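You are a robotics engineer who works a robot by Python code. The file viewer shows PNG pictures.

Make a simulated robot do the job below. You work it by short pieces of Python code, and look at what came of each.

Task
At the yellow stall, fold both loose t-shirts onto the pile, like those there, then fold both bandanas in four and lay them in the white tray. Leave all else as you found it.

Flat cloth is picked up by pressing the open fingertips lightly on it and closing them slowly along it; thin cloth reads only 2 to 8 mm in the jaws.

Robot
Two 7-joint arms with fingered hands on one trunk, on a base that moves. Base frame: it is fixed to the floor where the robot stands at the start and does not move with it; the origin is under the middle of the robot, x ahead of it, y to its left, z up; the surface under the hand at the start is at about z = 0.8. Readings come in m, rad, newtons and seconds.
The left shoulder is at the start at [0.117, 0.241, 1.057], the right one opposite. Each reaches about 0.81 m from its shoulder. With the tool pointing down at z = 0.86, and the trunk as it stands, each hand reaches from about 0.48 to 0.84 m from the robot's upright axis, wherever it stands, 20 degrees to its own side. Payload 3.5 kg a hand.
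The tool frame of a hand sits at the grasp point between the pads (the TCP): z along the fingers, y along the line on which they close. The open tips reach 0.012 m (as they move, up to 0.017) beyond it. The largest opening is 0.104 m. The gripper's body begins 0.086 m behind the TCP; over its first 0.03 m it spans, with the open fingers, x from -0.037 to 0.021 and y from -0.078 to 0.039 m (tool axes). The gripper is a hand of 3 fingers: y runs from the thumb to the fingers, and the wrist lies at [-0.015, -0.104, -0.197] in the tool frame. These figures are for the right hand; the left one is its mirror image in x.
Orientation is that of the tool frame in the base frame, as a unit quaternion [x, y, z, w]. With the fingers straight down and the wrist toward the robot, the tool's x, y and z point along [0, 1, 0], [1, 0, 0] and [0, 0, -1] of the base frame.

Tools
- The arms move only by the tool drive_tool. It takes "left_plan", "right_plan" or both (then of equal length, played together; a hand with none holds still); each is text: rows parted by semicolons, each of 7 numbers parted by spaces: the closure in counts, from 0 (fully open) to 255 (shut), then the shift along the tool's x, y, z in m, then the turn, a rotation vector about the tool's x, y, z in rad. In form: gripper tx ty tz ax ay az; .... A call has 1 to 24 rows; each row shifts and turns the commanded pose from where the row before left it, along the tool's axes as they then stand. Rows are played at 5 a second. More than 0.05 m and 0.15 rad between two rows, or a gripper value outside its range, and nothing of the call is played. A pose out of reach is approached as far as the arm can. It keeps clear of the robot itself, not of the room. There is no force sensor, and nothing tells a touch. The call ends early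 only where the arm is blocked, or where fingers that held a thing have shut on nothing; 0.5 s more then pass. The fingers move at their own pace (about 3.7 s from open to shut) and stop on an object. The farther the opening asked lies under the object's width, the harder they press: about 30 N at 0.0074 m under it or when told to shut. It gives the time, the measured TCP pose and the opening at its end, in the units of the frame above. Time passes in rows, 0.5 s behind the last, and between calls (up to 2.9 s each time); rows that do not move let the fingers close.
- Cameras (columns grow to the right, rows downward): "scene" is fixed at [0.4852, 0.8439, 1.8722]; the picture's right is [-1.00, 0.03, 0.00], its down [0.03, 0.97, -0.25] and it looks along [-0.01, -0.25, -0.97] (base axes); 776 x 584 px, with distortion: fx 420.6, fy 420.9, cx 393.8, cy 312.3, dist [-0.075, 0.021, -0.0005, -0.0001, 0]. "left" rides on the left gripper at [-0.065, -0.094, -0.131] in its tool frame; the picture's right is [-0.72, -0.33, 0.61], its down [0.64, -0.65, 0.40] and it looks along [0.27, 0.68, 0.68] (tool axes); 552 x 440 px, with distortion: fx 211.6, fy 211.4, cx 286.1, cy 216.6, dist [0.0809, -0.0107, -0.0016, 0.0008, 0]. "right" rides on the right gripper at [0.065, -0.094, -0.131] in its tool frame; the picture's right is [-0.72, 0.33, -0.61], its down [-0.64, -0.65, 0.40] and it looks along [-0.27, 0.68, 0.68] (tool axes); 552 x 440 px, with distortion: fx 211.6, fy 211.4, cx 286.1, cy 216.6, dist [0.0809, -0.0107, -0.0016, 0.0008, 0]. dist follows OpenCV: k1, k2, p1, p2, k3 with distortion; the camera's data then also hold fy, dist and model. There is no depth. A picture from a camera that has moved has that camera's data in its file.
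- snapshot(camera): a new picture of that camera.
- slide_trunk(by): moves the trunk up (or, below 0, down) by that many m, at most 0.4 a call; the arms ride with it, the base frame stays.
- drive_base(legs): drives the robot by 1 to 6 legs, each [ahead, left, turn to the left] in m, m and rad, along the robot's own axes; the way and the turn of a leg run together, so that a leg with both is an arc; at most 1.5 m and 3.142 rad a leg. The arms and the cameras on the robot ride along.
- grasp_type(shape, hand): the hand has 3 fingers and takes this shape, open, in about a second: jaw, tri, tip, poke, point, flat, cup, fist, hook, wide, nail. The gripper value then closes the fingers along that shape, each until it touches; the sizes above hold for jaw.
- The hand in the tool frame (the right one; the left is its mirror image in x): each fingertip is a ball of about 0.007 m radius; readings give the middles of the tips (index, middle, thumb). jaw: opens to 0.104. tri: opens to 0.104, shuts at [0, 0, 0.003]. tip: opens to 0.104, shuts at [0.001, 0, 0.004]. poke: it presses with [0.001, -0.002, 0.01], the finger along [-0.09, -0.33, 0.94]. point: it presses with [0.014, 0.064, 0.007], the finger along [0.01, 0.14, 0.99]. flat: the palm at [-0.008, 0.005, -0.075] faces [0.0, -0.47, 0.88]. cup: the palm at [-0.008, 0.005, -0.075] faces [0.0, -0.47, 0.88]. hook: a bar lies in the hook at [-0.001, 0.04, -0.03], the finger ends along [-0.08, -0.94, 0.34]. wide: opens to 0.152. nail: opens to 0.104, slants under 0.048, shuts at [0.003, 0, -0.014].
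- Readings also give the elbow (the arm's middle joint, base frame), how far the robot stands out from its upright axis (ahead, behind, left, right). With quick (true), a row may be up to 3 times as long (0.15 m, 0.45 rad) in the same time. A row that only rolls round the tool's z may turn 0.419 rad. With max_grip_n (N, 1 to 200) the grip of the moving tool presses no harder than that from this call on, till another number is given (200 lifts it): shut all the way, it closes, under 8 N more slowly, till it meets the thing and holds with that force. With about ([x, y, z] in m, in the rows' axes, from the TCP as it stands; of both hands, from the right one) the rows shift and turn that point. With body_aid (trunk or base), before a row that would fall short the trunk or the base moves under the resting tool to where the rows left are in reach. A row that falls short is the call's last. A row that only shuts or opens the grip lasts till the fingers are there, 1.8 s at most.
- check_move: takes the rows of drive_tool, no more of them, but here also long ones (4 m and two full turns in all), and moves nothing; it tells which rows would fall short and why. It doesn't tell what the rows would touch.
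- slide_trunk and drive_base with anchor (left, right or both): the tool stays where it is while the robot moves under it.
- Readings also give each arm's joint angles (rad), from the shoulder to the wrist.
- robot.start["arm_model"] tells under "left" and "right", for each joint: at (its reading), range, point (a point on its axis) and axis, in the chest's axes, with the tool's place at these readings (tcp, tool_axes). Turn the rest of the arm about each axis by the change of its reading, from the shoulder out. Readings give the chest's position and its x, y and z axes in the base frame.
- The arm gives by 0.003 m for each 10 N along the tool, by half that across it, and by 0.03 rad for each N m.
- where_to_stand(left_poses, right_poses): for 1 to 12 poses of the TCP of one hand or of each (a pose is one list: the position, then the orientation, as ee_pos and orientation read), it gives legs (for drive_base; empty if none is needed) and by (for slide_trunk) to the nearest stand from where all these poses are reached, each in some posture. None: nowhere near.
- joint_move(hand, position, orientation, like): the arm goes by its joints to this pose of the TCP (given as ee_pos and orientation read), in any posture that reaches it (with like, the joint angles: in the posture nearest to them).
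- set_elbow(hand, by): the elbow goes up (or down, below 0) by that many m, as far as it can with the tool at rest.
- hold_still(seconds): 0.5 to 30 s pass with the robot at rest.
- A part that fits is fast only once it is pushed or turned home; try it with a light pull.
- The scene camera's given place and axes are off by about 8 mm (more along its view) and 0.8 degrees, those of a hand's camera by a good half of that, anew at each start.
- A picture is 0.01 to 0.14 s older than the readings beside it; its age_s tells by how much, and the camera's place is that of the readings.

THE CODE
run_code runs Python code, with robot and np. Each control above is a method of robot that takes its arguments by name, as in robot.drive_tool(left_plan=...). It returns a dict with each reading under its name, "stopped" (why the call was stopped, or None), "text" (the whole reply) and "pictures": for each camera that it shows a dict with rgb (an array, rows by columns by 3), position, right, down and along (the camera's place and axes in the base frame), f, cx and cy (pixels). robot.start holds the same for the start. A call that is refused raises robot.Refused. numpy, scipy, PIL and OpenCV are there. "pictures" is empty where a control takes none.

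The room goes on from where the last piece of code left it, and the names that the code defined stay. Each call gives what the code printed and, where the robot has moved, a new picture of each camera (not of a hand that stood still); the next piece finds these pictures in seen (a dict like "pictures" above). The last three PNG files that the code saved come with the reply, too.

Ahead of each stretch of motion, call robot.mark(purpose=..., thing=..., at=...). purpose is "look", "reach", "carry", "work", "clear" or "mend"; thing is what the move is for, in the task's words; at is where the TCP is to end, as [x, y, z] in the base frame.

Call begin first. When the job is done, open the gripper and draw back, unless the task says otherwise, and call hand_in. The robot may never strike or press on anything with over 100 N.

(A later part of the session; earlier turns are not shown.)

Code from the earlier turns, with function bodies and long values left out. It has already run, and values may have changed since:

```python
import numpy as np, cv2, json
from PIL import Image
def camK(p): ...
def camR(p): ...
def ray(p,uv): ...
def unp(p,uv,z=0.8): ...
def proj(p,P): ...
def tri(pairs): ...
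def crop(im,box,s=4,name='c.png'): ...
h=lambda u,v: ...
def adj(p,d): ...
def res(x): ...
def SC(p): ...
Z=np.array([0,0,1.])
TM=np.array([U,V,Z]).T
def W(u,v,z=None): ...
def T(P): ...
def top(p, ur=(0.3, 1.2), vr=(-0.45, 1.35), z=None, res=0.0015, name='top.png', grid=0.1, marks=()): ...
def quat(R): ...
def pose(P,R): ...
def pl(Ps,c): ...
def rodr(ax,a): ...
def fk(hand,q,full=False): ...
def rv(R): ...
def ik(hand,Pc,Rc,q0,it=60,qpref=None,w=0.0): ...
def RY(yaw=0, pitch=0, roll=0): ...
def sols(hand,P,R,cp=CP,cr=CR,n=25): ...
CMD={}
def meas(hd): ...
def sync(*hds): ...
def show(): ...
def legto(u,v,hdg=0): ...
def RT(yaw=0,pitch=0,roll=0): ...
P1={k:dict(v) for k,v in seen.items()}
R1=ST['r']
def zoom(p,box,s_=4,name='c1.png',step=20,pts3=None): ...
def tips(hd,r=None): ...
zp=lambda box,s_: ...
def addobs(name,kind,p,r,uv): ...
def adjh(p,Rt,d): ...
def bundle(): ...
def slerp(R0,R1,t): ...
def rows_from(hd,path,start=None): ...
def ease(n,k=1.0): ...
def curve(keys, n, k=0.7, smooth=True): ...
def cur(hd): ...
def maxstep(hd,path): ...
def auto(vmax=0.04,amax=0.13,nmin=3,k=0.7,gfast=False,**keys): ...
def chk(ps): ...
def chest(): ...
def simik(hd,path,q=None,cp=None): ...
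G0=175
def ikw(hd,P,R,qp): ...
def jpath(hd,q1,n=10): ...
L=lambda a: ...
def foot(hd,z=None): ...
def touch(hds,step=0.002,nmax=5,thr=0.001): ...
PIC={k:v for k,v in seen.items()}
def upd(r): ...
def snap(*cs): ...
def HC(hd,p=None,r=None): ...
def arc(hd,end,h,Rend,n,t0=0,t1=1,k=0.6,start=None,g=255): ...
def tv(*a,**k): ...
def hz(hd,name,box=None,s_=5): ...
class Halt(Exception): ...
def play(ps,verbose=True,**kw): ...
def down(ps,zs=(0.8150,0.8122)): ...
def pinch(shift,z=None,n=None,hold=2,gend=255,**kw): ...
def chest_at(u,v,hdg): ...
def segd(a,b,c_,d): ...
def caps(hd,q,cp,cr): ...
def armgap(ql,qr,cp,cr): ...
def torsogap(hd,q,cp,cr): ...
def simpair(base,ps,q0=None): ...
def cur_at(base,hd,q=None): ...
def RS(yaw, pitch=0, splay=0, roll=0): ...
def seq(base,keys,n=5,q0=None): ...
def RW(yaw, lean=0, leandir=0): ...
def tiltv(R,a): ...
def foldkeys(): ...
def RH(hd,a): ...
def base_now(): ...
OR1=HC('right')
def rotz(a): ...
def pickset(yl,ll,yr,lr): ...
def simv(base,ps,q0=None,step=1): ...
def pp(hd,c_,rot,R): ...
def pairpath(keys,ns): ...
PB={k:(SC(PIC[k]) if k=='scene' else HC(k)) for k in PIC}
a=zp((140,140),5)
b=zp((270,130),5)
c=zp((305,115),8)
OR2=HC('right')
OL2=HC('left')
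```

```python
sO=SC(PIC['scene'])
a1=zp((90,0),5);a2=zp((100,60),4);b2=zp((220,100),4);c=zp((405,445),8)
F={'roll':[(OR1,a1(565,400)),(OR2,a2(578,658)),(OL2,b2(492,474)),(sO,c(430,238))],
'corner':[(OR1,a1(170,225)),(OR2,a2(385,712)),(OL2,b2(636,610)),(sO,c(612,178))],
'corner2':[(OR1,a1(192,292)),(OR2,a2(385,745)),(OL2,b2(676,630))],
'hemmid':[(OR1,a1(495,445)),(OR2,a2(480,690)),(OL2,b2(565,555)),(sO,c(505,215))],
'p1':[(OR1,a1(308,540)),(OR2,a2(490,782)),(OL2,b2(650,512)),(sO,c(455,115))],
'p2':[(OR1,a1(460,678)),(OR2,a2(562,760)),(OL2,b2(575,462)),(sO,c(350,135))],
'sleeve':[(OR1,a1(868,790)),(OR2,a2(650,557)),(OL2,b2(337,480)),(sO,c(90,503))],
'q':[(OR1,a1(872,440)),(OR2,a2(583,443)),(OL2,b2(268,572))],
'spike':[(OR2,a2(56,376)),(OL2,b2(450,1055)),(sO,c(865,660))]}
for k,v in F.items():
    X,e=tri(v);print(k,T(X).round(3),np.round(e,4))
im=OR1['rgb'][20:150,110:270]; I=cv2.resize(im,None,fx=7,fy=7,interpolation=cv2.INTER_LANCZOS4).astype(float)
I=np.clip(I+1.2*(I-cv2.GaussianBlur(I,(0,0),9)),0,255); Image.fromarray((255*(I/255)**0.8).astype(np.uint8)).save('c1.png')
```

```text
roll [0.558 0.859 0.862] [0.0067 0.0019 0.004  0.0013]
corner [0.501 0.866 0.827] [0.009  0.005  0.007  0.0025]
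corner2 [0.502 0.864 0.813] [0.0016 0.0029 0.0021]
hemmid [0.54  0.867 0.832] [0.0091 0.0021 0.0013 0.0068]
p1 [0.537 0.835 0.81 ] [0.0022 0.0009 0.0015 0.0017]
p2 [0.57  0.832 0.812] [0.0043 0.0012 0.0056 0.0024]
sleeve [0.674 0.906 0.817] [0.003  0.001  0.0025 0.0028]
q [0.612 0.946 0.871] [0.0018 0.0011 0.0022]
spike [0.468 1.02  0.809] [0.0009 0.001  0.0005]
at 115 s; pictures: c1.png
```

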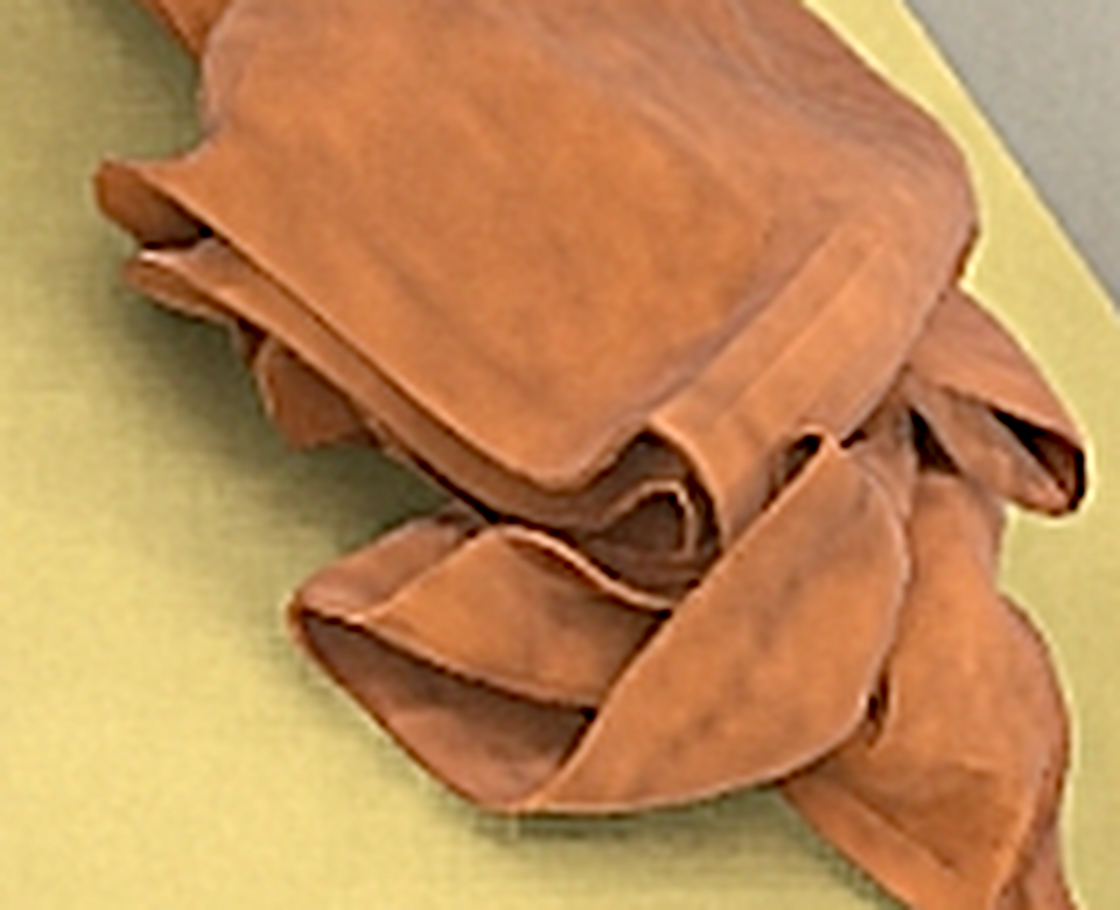

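```python
robot.mark(purpose='reach',thing='orange t-shirt, hem corner',at=L(W(0.511,0.880,0.829)))
ps=auto(left=[(W(0.505,0.885,0.90),RT(-3),G0),(W(0.510,0.880,0.852),RT(0),G0)],right=[(W(0.50,0.66,1.0),RT(40,8),100),(W(0.52,0.58,1.04),RT(52,22),60)],gfast=True,k=0.9)
o,q=simpair(base_now(),ps); c_=chk(ps);print(o,c_,len(ps['left']))
if 'short' not in c_ and o['gap']>0.015:
    r=play(ps)
    snap('left','right')
    zoom(HC('left'),(190,130,450,380),4,'c1.png',pts3=np.r_[tips('left'),foot('left',0.826)])
    zoom(HC('right'),(0,0,330,260),3,'c2.png')
```

```text
{'eL': 0.0003, 'eR': 0.0002, 'gap': 0.035, 'low': 0.158, 'mar': 0.35, 'tg': 0.111, 'dq': 0.27} every row is in reach 9
t 117.0 stopped None base uv [-0.031  0.854] hdg 0.1 chest [0.065 0.854 1.061]
left uvz [0.51   0.8798 0.8525] err [ 0.  -0.2  0.5] rot 0.3 w 0.034 elbow [0.38 1.17 1.07] q [ 1.89  0.35 -1.64  1.92  0.95 -1.52  1.6 ] tips [[-0.0061, 0.0234, 0.004], [0.0108, 0.0247, 0.0037], [0.0001, -0.0241, 0.0028]]
right uvz [0.5199 0.58   1.0402] err [-0.1 -0.   0.2] rot 0.3 w 0.0808 elbow [0.19 0.33 1.07] q [ 1.87  1.3  -1.16  1.81  2.05 -1.01 -0.4 ] tips [[0.0059, 0.0481, 0.0043], [-0.0114, 0.0478, 0.0039], [-0.0007, -0.0486, 0.0033]]
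at 117 s; pictures: scene, right, left, c1.png, c2.png
```

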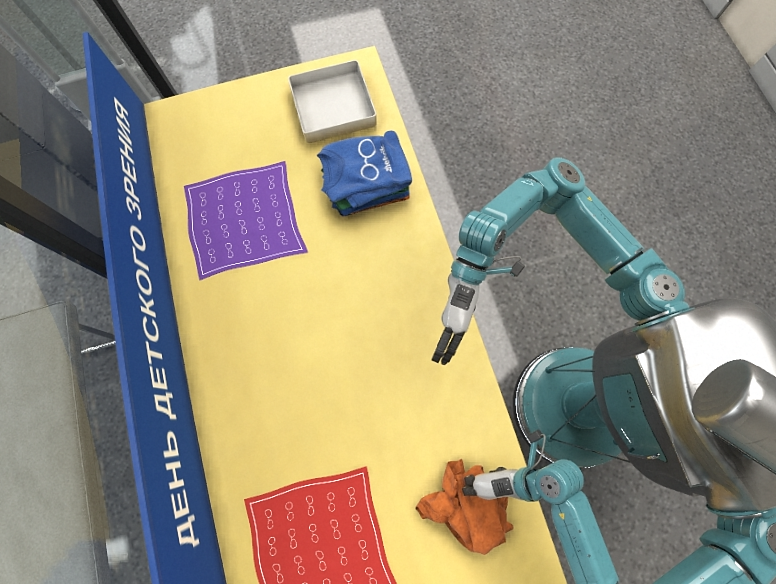

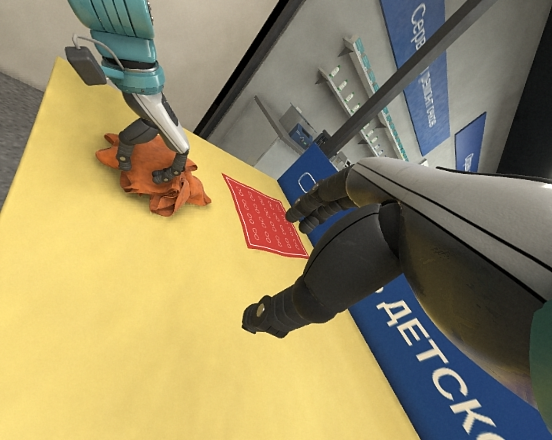

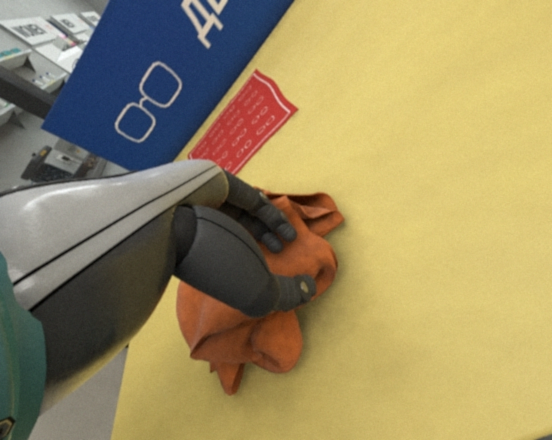

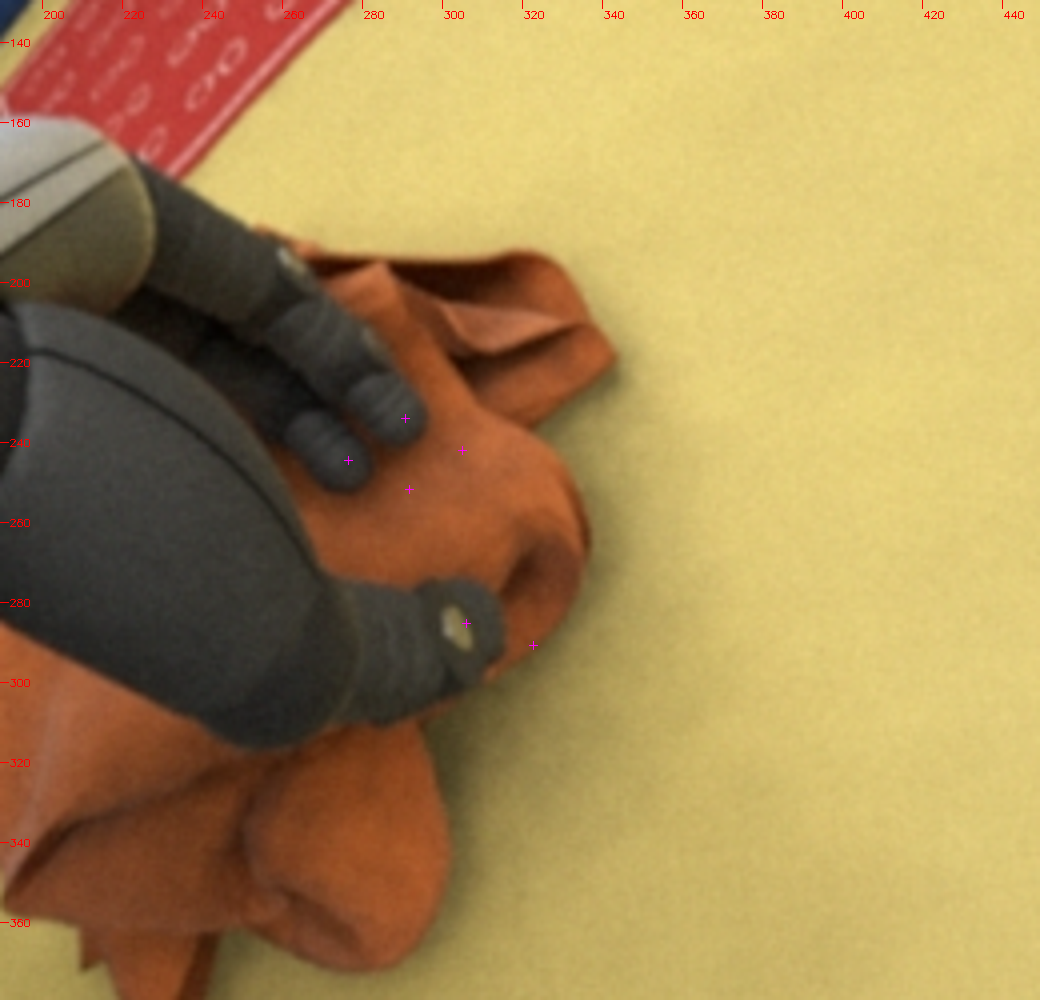

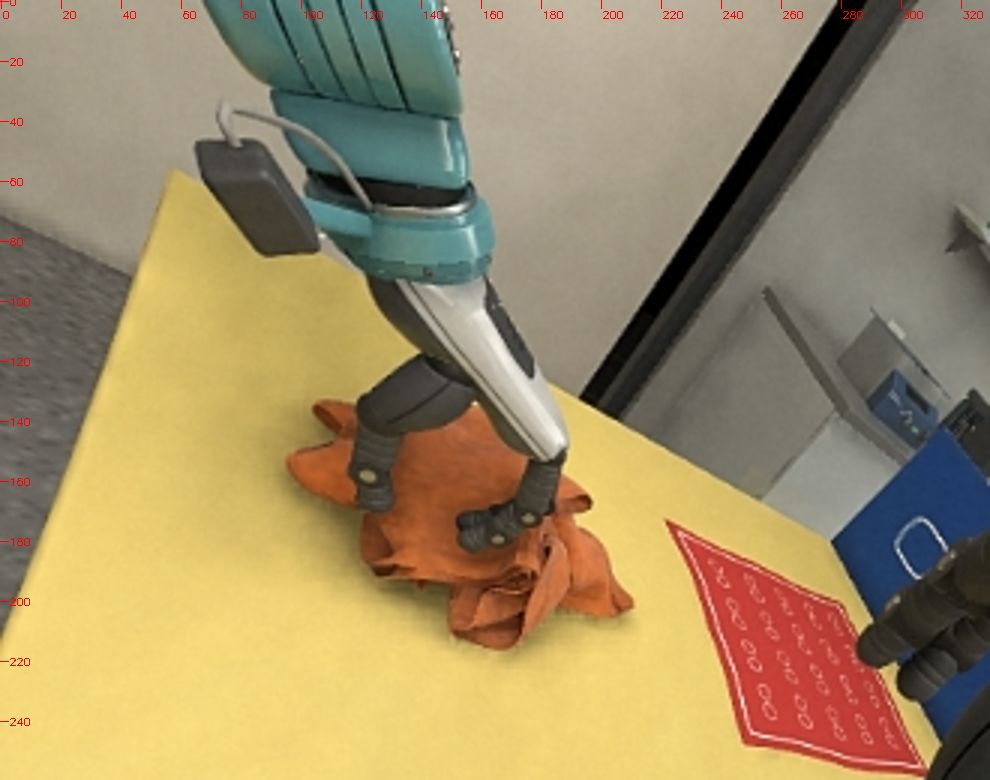

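```python
r=play(auto(left=[(W(0.510,0.877,0.826),RT(0),G0)],vmax=0.01,k=0.9),verbose=False)
robot.mark(purpose='work',thing='orange t-shirt, lift to let it unfold',at=L(W(0.56,0.86,1.38)))
r=pinch({'left':0.0},max_grip_n=14)
r=play(auto(left=[(W(0.52,0.87,0.96),RT(-5,5),255)],vmax=0.03))
snap('left','right'); zoom(HC('left'),(190,130,450,380),4,'c1.png'); zoom(HC('right'),(30,0,300,260),4,'c2.png')
```

```text
t 121.1 stopped None base uv [-0.031  0.854] hdg 0.1 chest [0.065 0.854 1.061]
left uvz [0.5102 0.877  0.8261] err [0.2 0.  0.1] rot 0.3 w 0.0093 elbow [0.38 1.17 1.05] q [ 1.84  0.34 -1.67  1.91  0.88 -1.5   1.62] tips [[-0.0065, 0.0091, 0.0035], [0.0103, 0.009, 0.0015], [-0.0013, -0.0063, 0.0019]]
right uvz [0.5199 0.5801 1.0399] err [-0.1  0.1 -0.1] rot 0.4 w 0.0808 elbow [0.19 0.33 1.07] q [ 1.87  1.3  -1.17  1.81  2.05 -1.01 -0.39] tips [[0.0059, 0.0481, 0.0043], [-0.0114, 0.0478, 0.0039], [-0.0007, -0.0486, 0.0033]]
t 123.0 stopped None base uv [-0.031  0.854] hdg 0.1 chest [0.065 0.854 1.062]
left uvz [0.5198 0.8707 0.9601] err [-0.2  0.7  0.1] rot 0.2 w 0.0061 elbow [0.37 1.17 1.12] q [ 2.06  0.35 -1.5   1.9   1.09 -1.55  1.45] tips [[-0.0058, 0.0077, 0.0038], [0.0113, 0.0071, 0.0028], [-0.0016, -0.007, 0.0014]]
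right uvz [0.5199 0.5802 1.0399] err [-0.1  0.2 -0.1] rot 0.3 w 0.0808 elbow [0.19 0.33 1.07] q [ 1.86  1.3  -1.17  1.81  2.05 -1.01 -0.39] tips [[0.0059, 0.0481, 0.0043], [-0.0114, 0.0478, 0.0039], [-0.0007, -0.0486, 0.0033]]
at 123 s; pictures: scene, left, c1.png, c2.png
```

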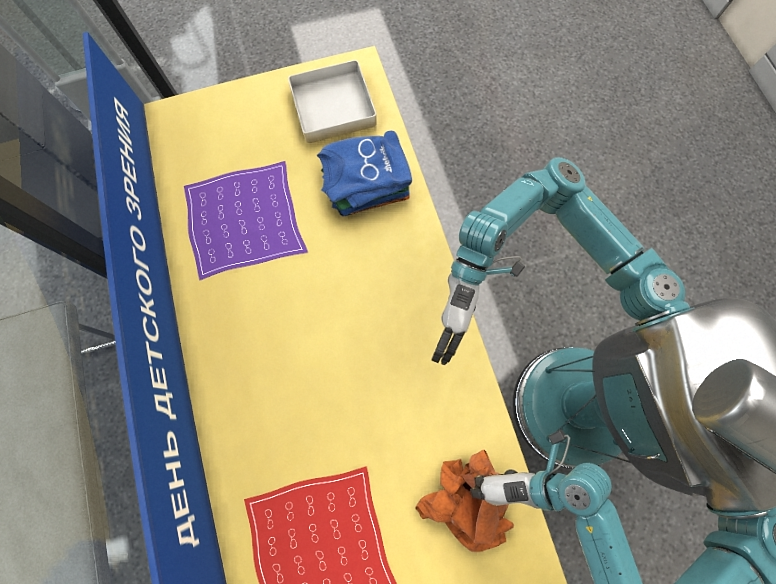

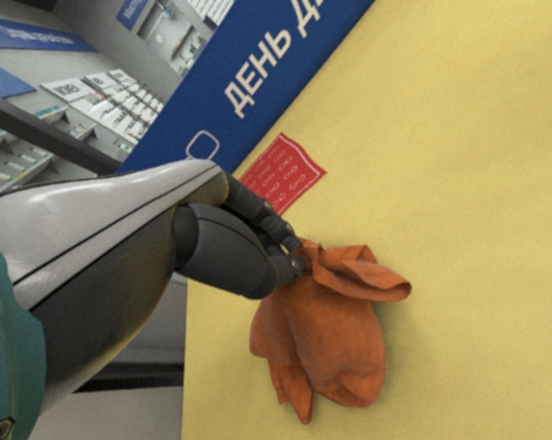

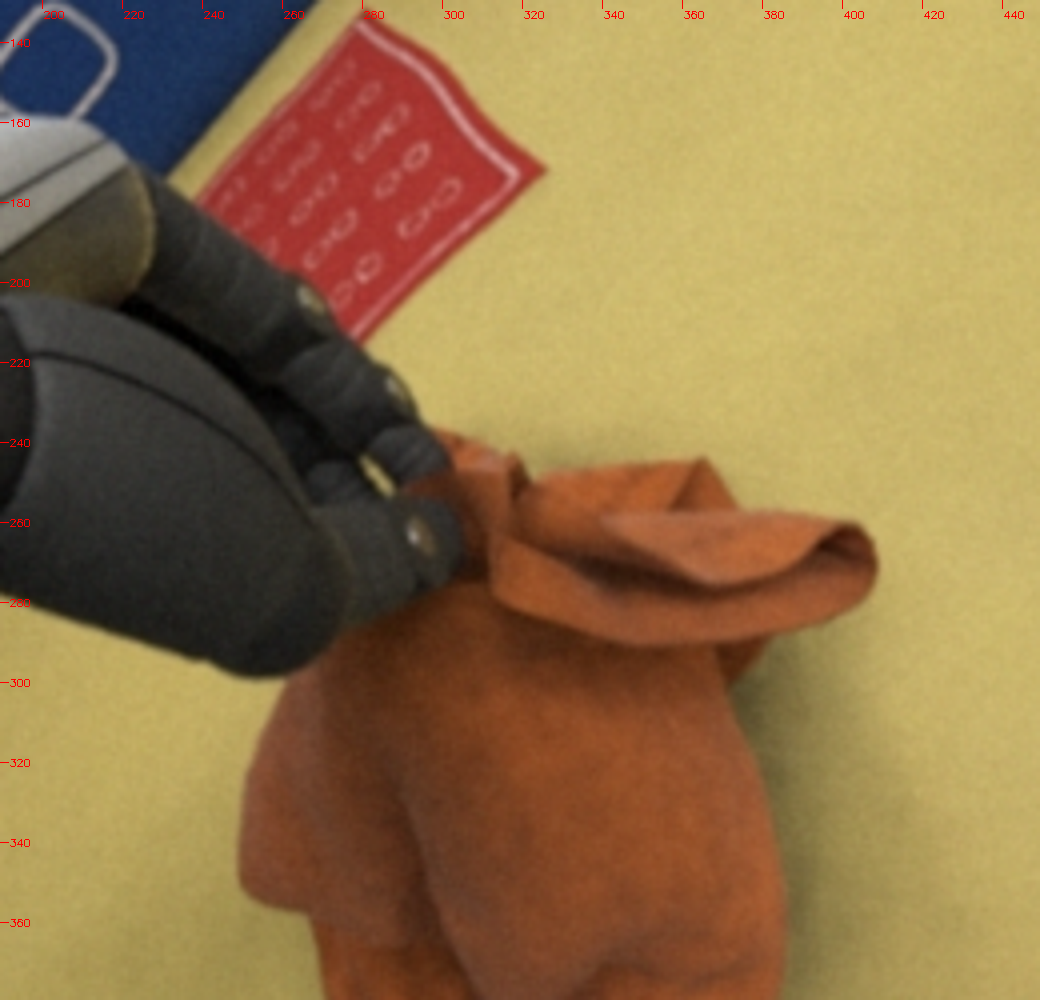

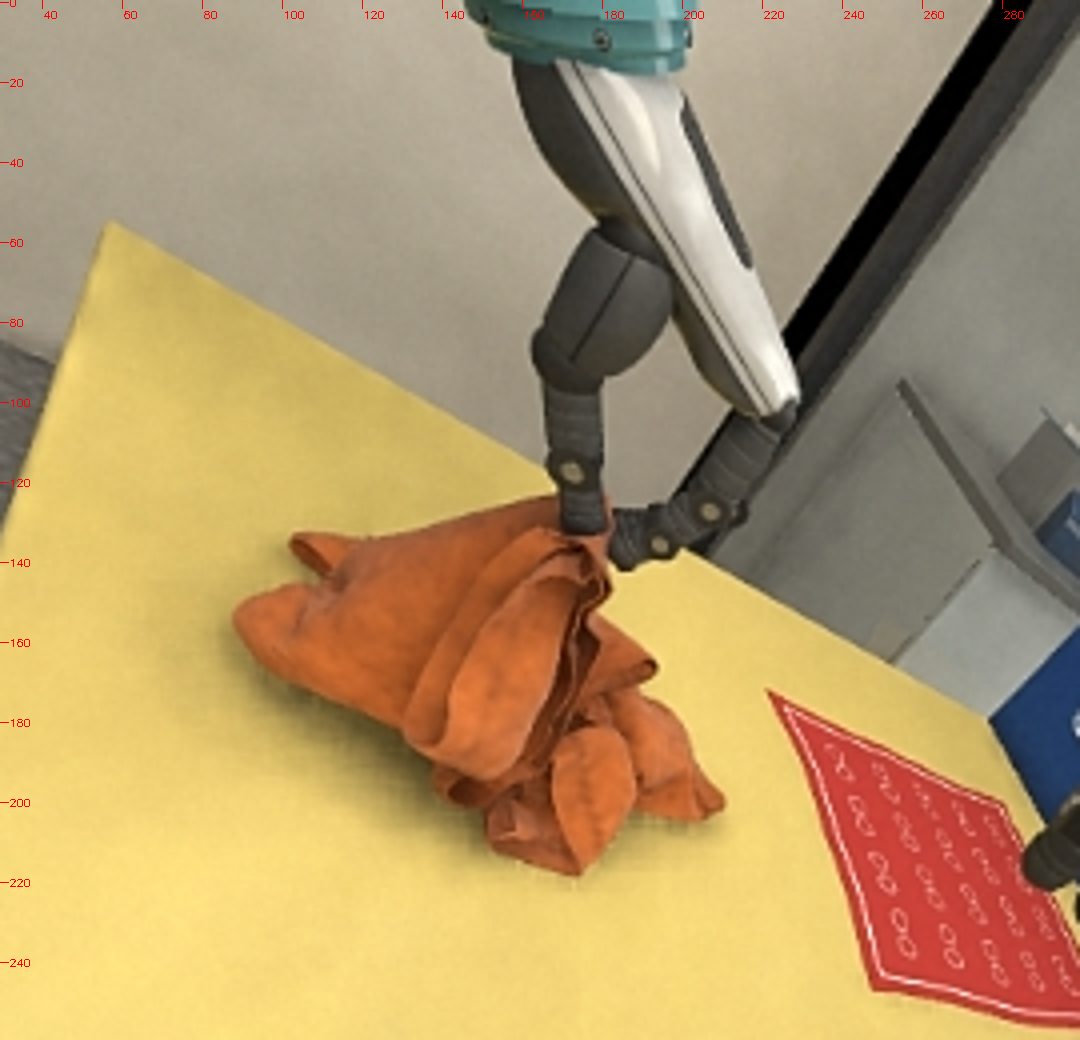

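```python
ps=auto(left=[(W(0.55,0.88,1.15),RT(-12,15),255),(W(0.57,0.88,1.36),RT(-20,32),255)],right=[(W(0.53,0.56,1.10),RT(55,42),60)],vmax=0.04)
o,q=simpair(base_now(),ps); c_=chk(ps);print(o,c_,len(ps['left']))
def upview(hd,name,target,fov=60,size=900):
    # upright virtual view from a hand camera toward a point
    p=HC(hd) if hd!='scene' else SC(PIC['scene']); o=np.array(p['position']); f=target-o; f/=np.linalg.norm(f); rt=np.cross(f,Z); rt/=np.linalg.norm(rt); dn=np.cross(f,rt)
    F_=size/2/np.tan(np.radians(fov/2)); xs=(np.arange(size)-size/2+0.5)/F_; xx,yy=np.meshgrid(xs,xs)
    D=f+xx[...,None]*rt+yy[...,None]*dn
    uv=proj(p,o+D.reshape(-1,3)).reshape(size,size,2).astype(np.float32)
    im=cv2.remap(p['rgb'],uv[...,0],uv[...,1],cv2.INTER_CUBIC); Image.fromarray(im).save(name)
    return dict(rgb=im,position=o,right=rt,down=dn,along=f,f=F_,fy=F_,cx=size/2-0.5,cy=size/2-0.5,dist=np.zeros(5))
if 'short' not in c_ and o['gap']>0.015:
    r=play(ps); snap('left','right','scene')
    VR=upview('right','c1.png',W(0.57,0.88,1.10),70)
```

```text
{'eL': 0.0002, 'eR': 0.0003, 'gap': 0.218, 'low': 0.204, 'mar': 0.39, 'tg': 0.146, 'dq': 0.09} every row is in reach 15
t 128.2 stopped None base uv [-0.031  0.854] hdg 0.1 chest [0.065 0.854 1.062]
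left uvz [0.5694 0.88   1.3601] err [-0.6  0.   0.1] rot 0.3 w 0.0059 elbow [0.3  1.13 1.27] q [ 2.57  0.19 -1.14  1.02  1.27 -1.38  0.58] tips [[-0.0058, 0.0077, 0.0038], [0.0113, 0.0071, 0.0028], [-0.0009, -0.0057, 0.001]]
right uvz [0.5309 0.5598 1.0992] err [ 0.9 -0.2 -0.8] rot 0.3 w 0.0809 elbow [0.17 0.32 1.06] q [ 1.73  1.37 -1.03  1.7   2.45 -0.87 -0.77] tips [[0.0059, 0.0481, 0.0043], [-0.0114, 0.0478, 0.0039], [-0.0007, -0.0486, 0.0033]]
at 129 s; pictures: scene, right, left, c1.png
```

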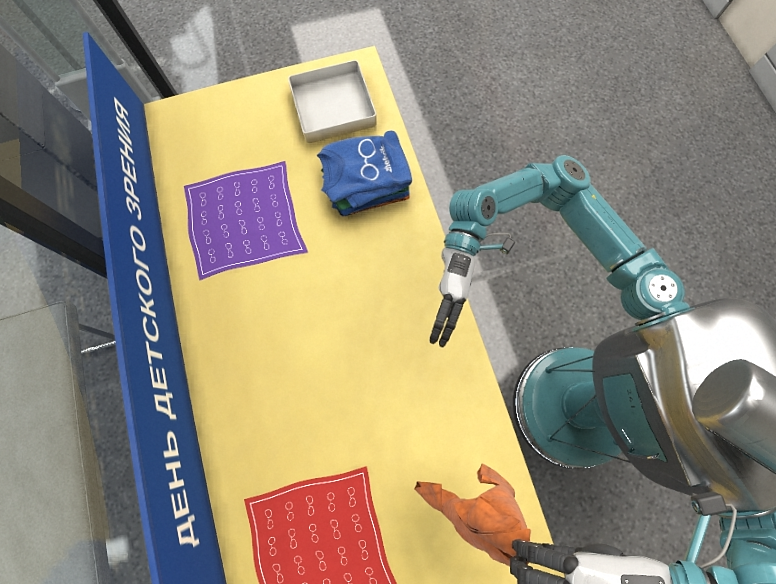

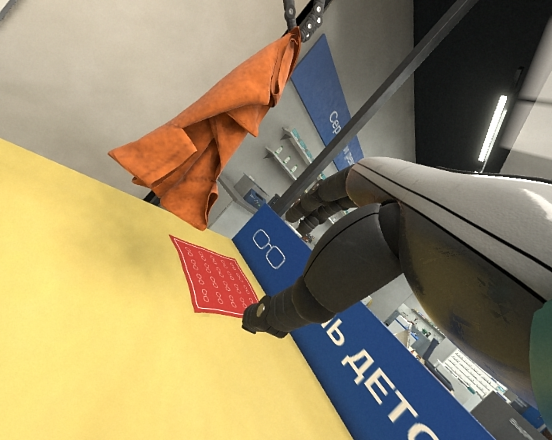

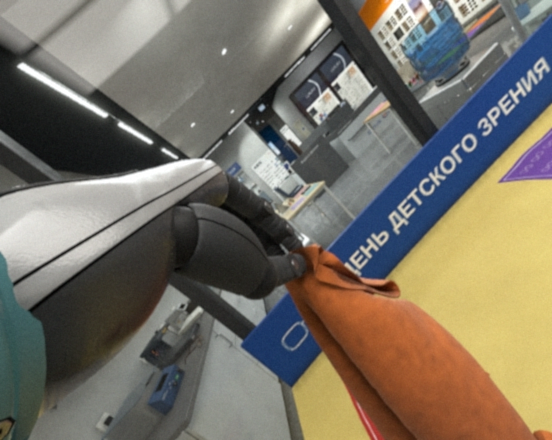

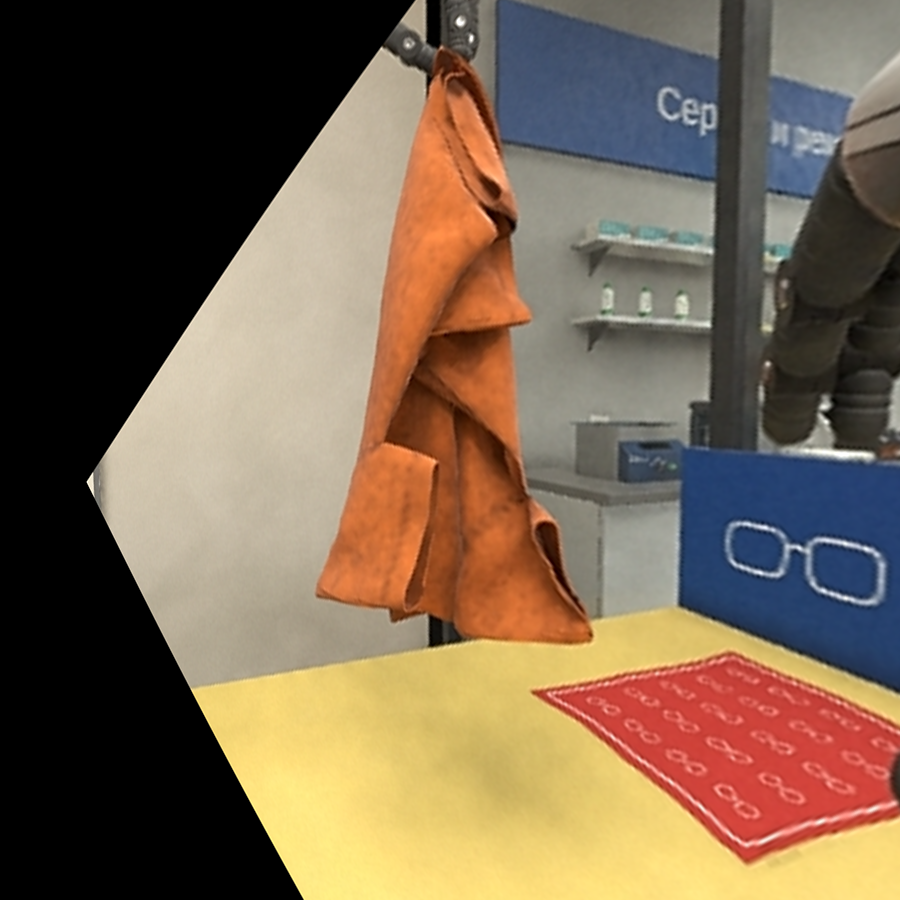

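```python
VR1=upview('right','c1.png',W(0.57,0.87,1.245),34,1000); VR2=upview('right','c2.png',W(0.57,0.87,1.0),36,1000)
zoom(SC(PIC['scene']),(400,445,560,584),7,'c3.png')
```

```text
at 129 s; pictures: c1.png, c2.png, c3.png
```

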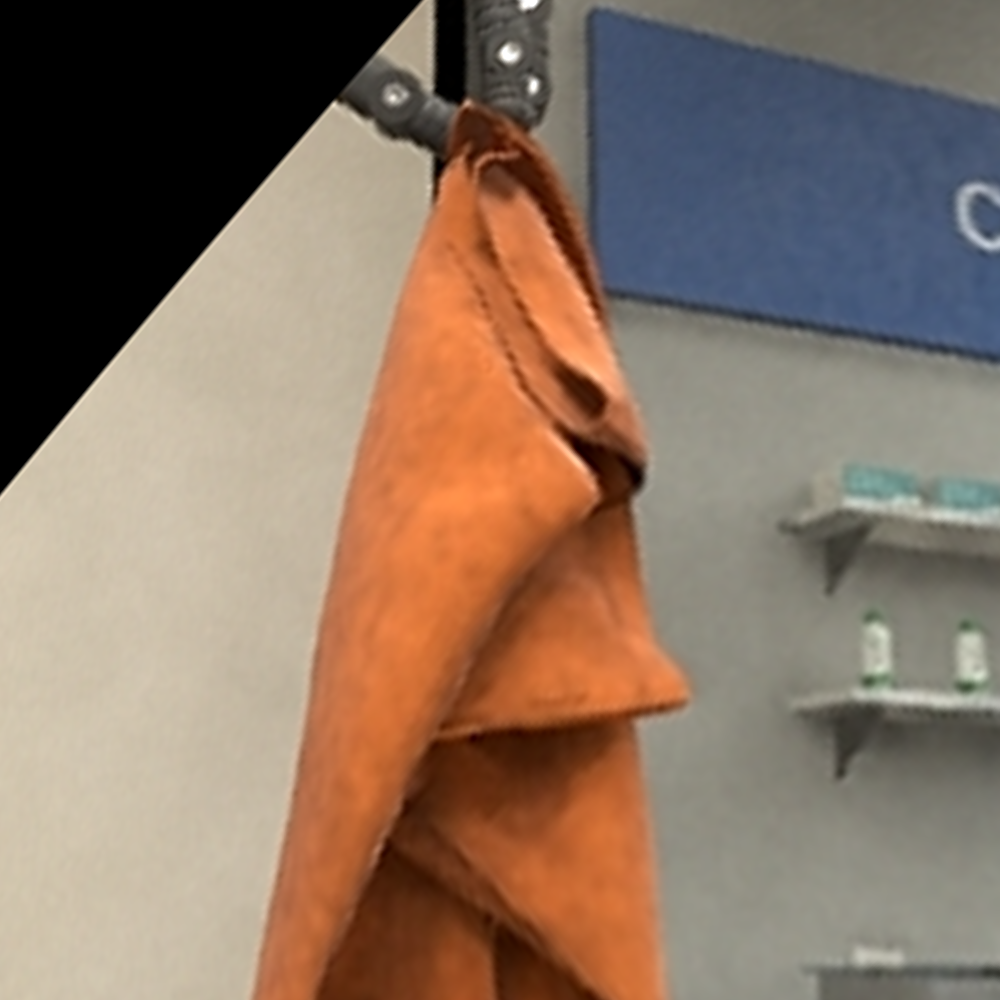

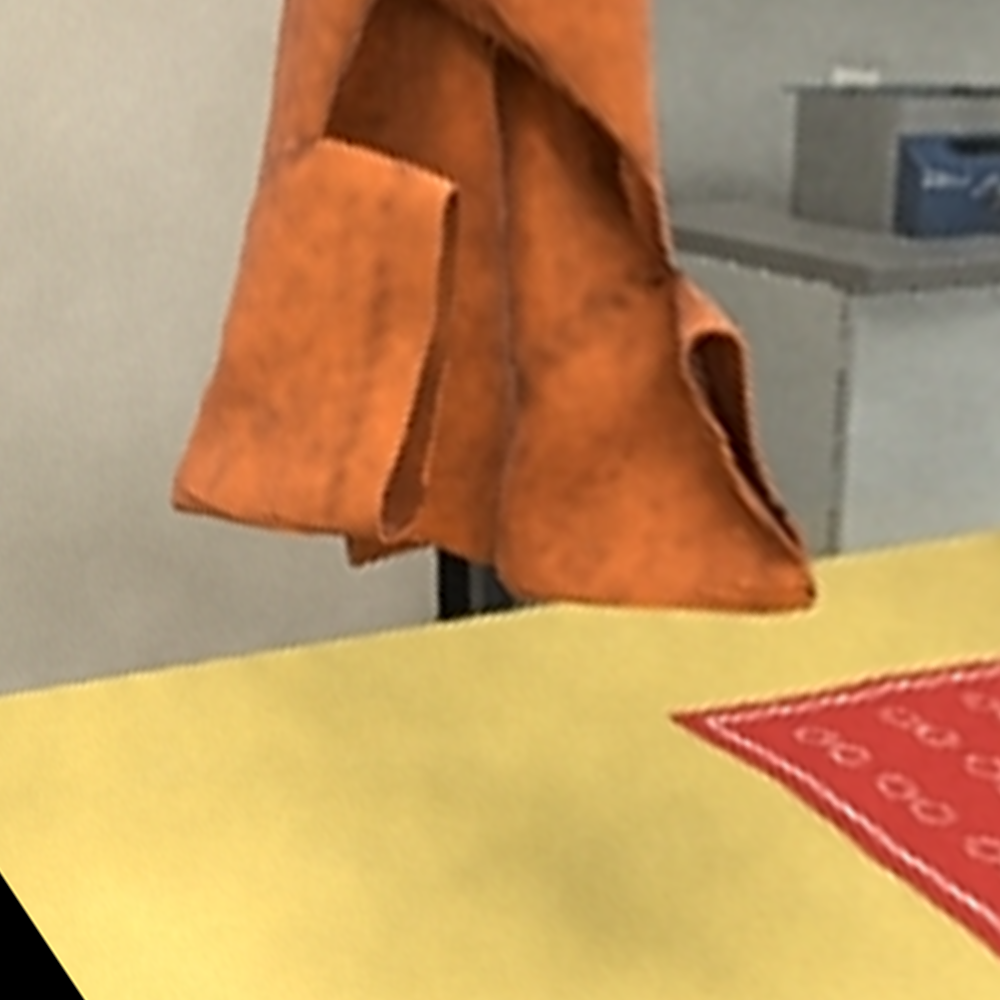

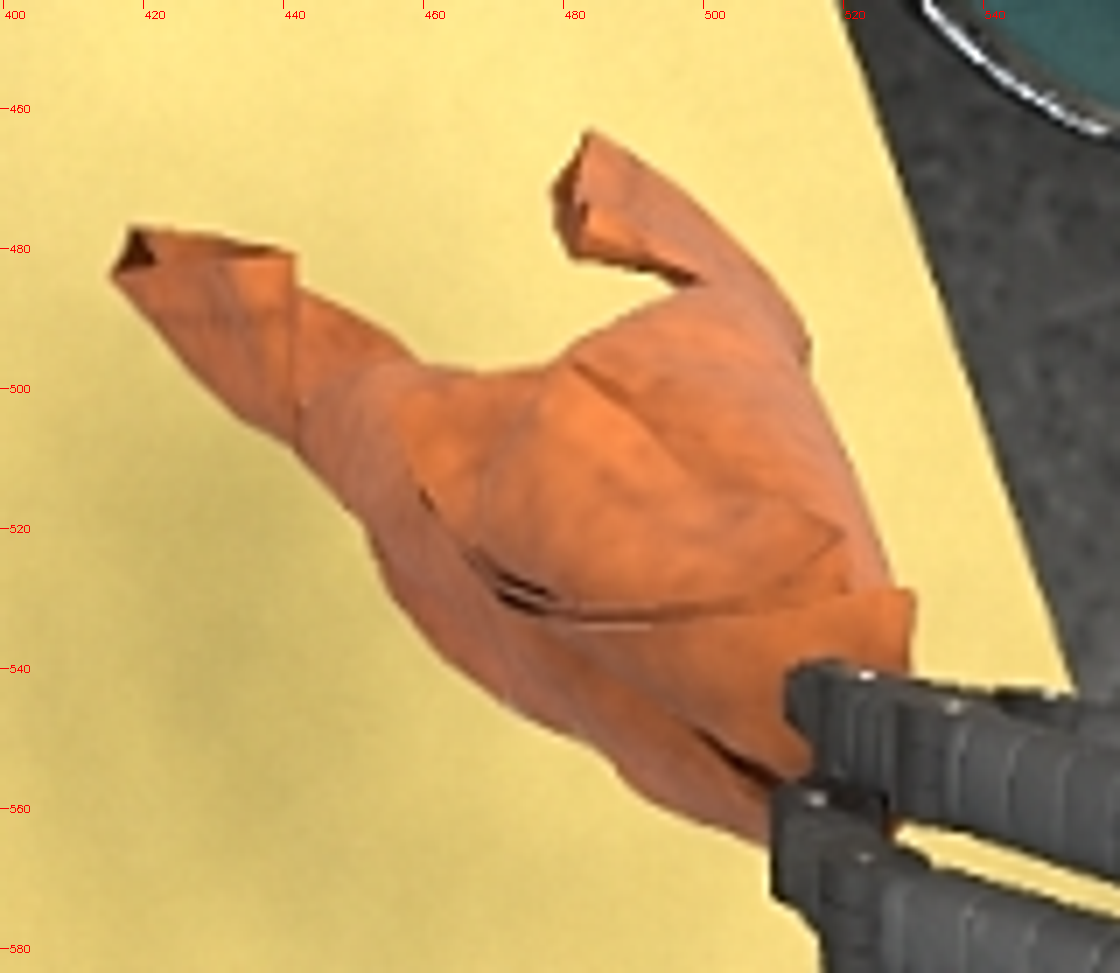

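```python
sO=SC(PIC['scene']); c=zp((400,445),7); lO=HC('left')
def epi(pa,uv,pb,box,s_,name,zs,extra=()):
    I=np.array(Image.fromarray(pb['rgb']).crop(box).resize(((box[2]-box[0])*s_,(box[3]-box[1])*s_),Image.BICUBIC))
    for j,q_ in enumerate(uv):
        d=ray(pa,q_)[0]; o=np.array(pa['position']); col=[(255,0,255),(0,0,255),(0,160,0),(0,255,255),(255,255,255),(0,0,0)][j]
        for t in zs:
            X=o+d*t; w=proj(pb,X); pt=(int((w[0]-box[0]+0.5)*s_),int((w[1]-box[1]+0.5)*s_)); cv2.circle(I,pt,2,col,-1)
            if round(t*100)%4==0: cv2.putText(I,'%d'%round(t*100),pt,0,0.35,col,1)
    Image.fromarray(I).save(name)
qs=[(597,495),(688,700),(640,480),(432,740)]
epi(VR1,qs,sO,(400,445,560,584),7,'c1.png',np.arange(0.36,0.54,0.01))
epi(VR1,qs,lO,(270,200,552,440),4,'c2.png',np.arange(0.36,0.54,0.01))
for n_,pa,pb in(('farsleeve',(812,600),c(115,272)),('farcuff',(715,330),c(293,255)),('nearcuff',(455,185),c(580,255)),('neartip',(392,535),c(590,130)),('nearfold',(175,497),c(808,345))):
    X,e=tri([(VR2,pa),(sO,pb)]);print(n_,T(X).round(3),np.round(e,4))
```

```text
farsleeve [0.66  0.835 0.966] [0.0007 0.0007]
farcuff [0.616 0.831 1.055] [0.0023 0.0023]
nearcuff [0.547 0.847 1.095] [0.0005 0.0005]
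neartip [0.521 0.832 1.007] [0.0006 0.0006]
nearfold [0.48  0.906 1.002] [0.0006 0.0006]
at 129 s; pictures: c1.png, c2.png
```

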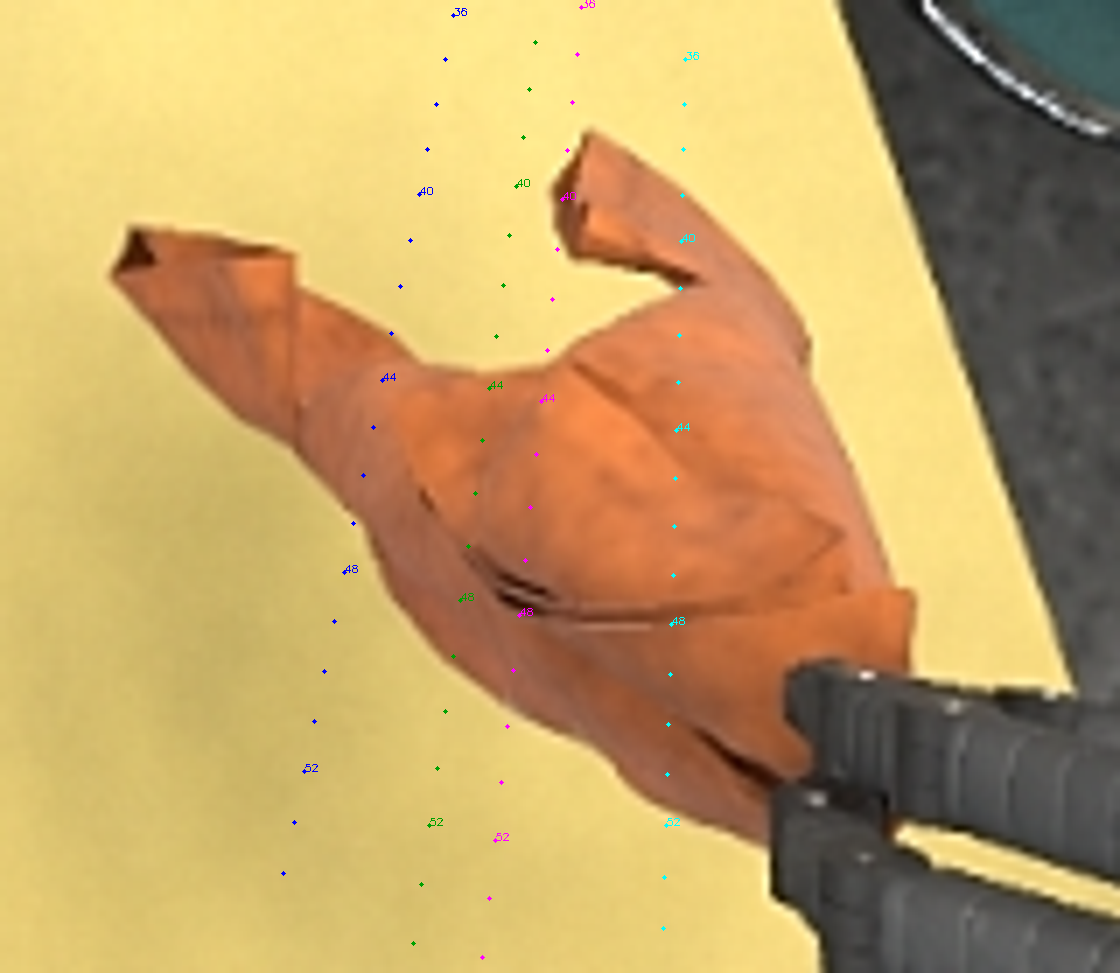

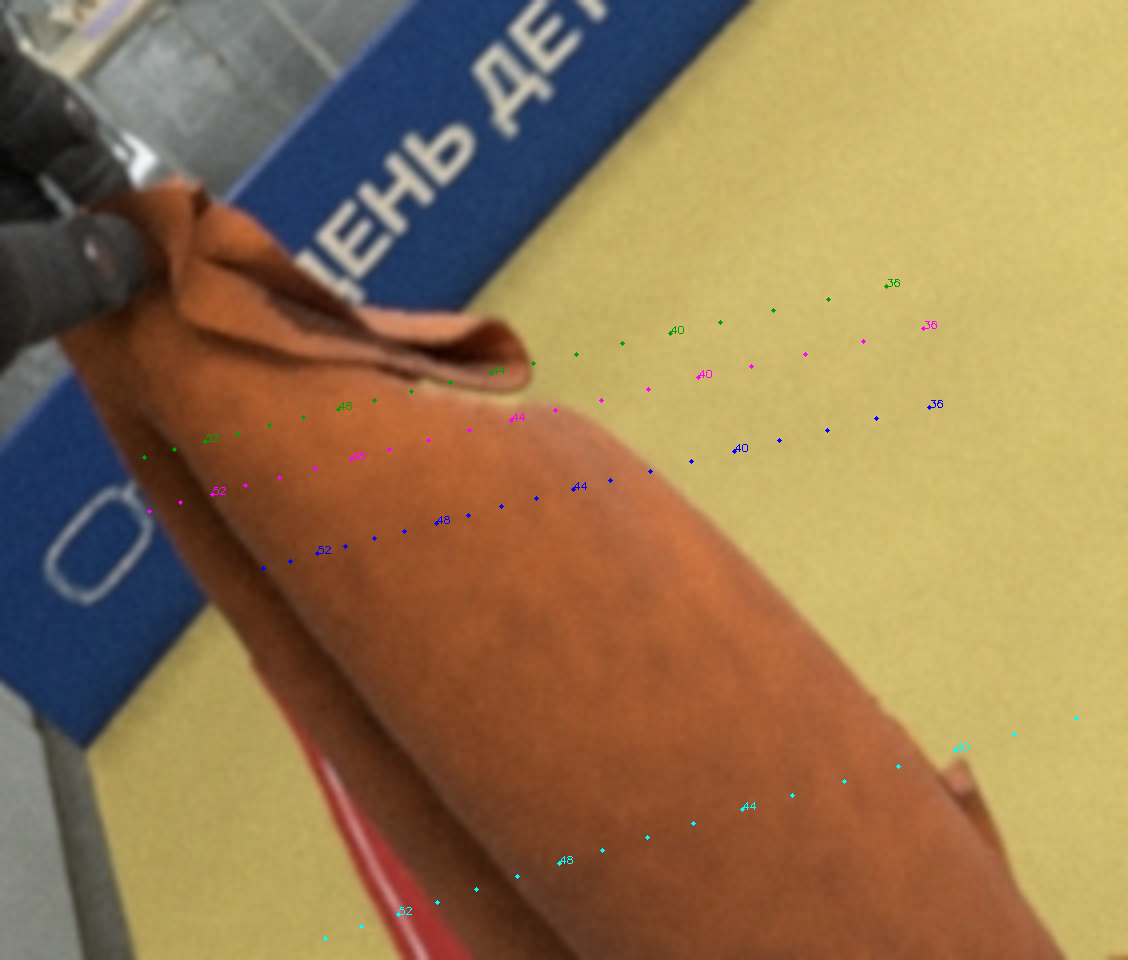

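```python
def onray(p,uv,t): return np.array(p['position'])+ray(p,uv)[0]*t
Bc=onray(VR1,(688,700),0.445); Ac=onray(VR1,(597,495),0.435); Pl=meas('left')[0]
print('B',T(Bc).round(3),T(Bc-Pl).round(3),'A',T(Ac-Pl).round(3))
dB=Bc-Pl
robot.mark(purpose='reach',thing='orange t-shirt, hem corner',at=L(W(0.55,0.47,1.11)))
r=upd(robot.drive_base(legs=[legto(-0.03,0.47,0)])); sync(); show()
def RA(zdir,ydir):
    z_=TM@np.array(zdir,float); z_/=np.linalg.norm(z_); y_=TM@np.array(ydir,float); y_-=z_*(y_@z_); y_/=np.linalg.norm(y_)
    return np.array([np.cross(y_,z_),y_,z_]).T
rot=-85
PL=W(0.55,0.52,1.30); RL=rotz(rot)@CMD['left'][1]
Bp=PL+rotz(rot)@dB; print('B expected',T(Bp).round(3))
RR=RA((0.15,1,-0.25),(1,0,0))
ps=auto(left=[(PL,RL,255)],right=[(Bp-RR[:,2]*0.11,RR,120)],vmax=0.035,amax=0.11)
o,q=simpair(base_now(),ps); c_=chk(ps);print(o,c_,len(ps['left']),q)
```

```text
B [0.615 0.846 1.189] [ 0.045 -0.034 -0.171] A [ 0.016 -0.04  -0.119]
t 131.1 stopped None base uv [-0.026  0.468] hdg 0.5 chest [0.069 0.468 1.062]
left uvz [0.5724 0.4964 1.36  ] err [0. 0. 0.] rot 0.0 w 0.0059 elbow [0.3  0.74 1.26] q [ 2.57  0.19 -1.14  1.02  1.27 -1.38  0.58] tips [[-0.0058, 0.0077, 0.0038], [0.0113, 0.0071, 0.0028], [-0.0009, -0.0057, 0.001]]
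right uvz [0.5343 0.1753 1.0997] err [0. 0. 0.] rot 0.0 w 0.0809 elbow [ 0.18 -0.06  1.06] q [ 1.73  1.37 -1.03  1.7   2.45 -0.87 -0.77] tips [[0.0059, 0.0481, 0.0043], [-0.0114, 0.0478, 0.0039], [-0.0007, -0.0486, 0.0033]]
B expected [0.52  0.472 1.129]
{'eL': 0.0456, 'eR': 0.0003, 'gap': 0.147, 'low': 0.204, 'mar': 0.02, 'tg': 0.126, 'dq': 0.3} left hand would fall short: row 13, 14, 15, 16 (row 13: the arm is stretched; short by 0.003 m and 0.07 rad; no clear posture reaches the last pose from here; it does with the base 0.1 m ahead and 0.0 to the left and the trunk moved by 0.15; with body_aid the robot looks for a place from which the rows are in reach) 19 {'left': array([ 2.30486725,  0.09359227, -0.57044651,  0.35491   ,  2.03846245,
       -1.86652404, -0.8722188 ]), 'right': array([ 2.07014506,  1.17448941, -1.3392269 ,  2.22153026,  1.24774883,
       -0.57683683,  2.04344889])}
at 131 s; pictures: scene, right, left
```

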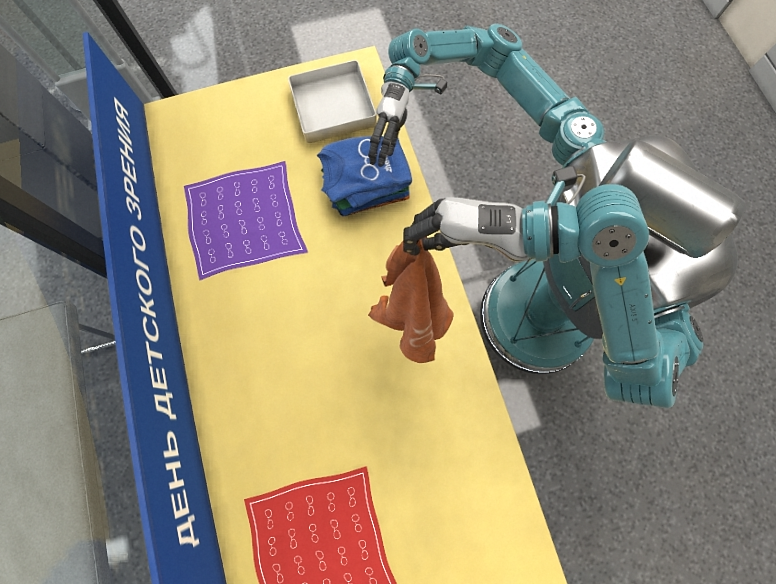

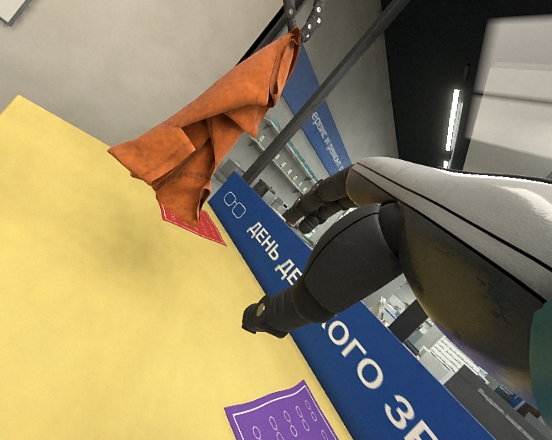

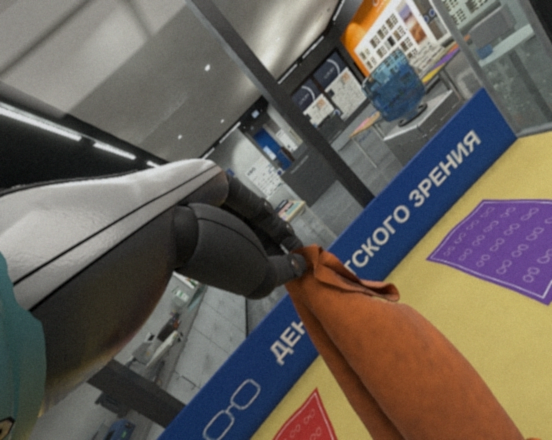

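```python
dB=rotz(0.4)@dB
rot=-78
PL=W(0.505,0.53,1.285); RL=rotz(rot)@CMD['left'][1]
Bp=PL+rotz(rot)@dB; print('B expected',T(Bp).round(3))
RR=RA((0.0,1,-0.25),(1,0,0))
ps=auto(left=[(PL,RL,255)],right=[(Bp-RR[:,2]*0.11,RR,120)],vmax=0.035,amax=0.11)
o,q=simpair(base_now(),ps); c_=chk(ps);print(o,c_,len(ps['left']))
if 'short' not in c_ and o['gap']>0.015:
    r=play(ps); r=upd(robot.hold_still(seconds=1.0)); snap('left','right','scene')
    VR=upview('right','c1.png',Bp+0.03*Z,70); zoom(SC(PIC['scene']),(340,190,520,370),6,'c2.png',pts3=[Bp])
```

```text
B expected [0.482 0.478 1.114]
{'eL': 0.0002, 'eR': 0.0003, 'gap': 0.16, 'low': 0.204, 'mar': 0.26, 'tg': 0.154, 'dq': 0.19} every row is in reach 19
t 138.7 stopped None base uv [-0.026  0.468] hdg 0.5 chest [0.068 0.467 1.062]
left uvz [0.5051 0.5286 1.2853] err [ 0.1 -1.4  0.3] rot 0.2 w 0.0059 elbow [0.35 0.75 1.2 ] q [ 2.25  0.18 -0.6   0.59  2.05 -1.77 -0.71] tips [[-0.0063, 0.0087, 0.0041], [0.0113, 0.0071, 0.0028], [-0.0009, -0.0057, 0.001]]
right uvz [0.4819 0.3705 1.1401] err [ 0.  -1.2 -0.2] rot 0.2 w 0.056 elbow [ 0.22 -0.04  1.09] q [ 2.06  1.2  -1.38  2.2   1.57 -0.49  1.73] tips [[0.006, 0.0349, 0.0046], [-0.011, 0.0357, 0.0043], [0.0001, -0.0356, 0.0025]]
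at 140 s; pictures: scene, right, left, c1.png, c2.png
```

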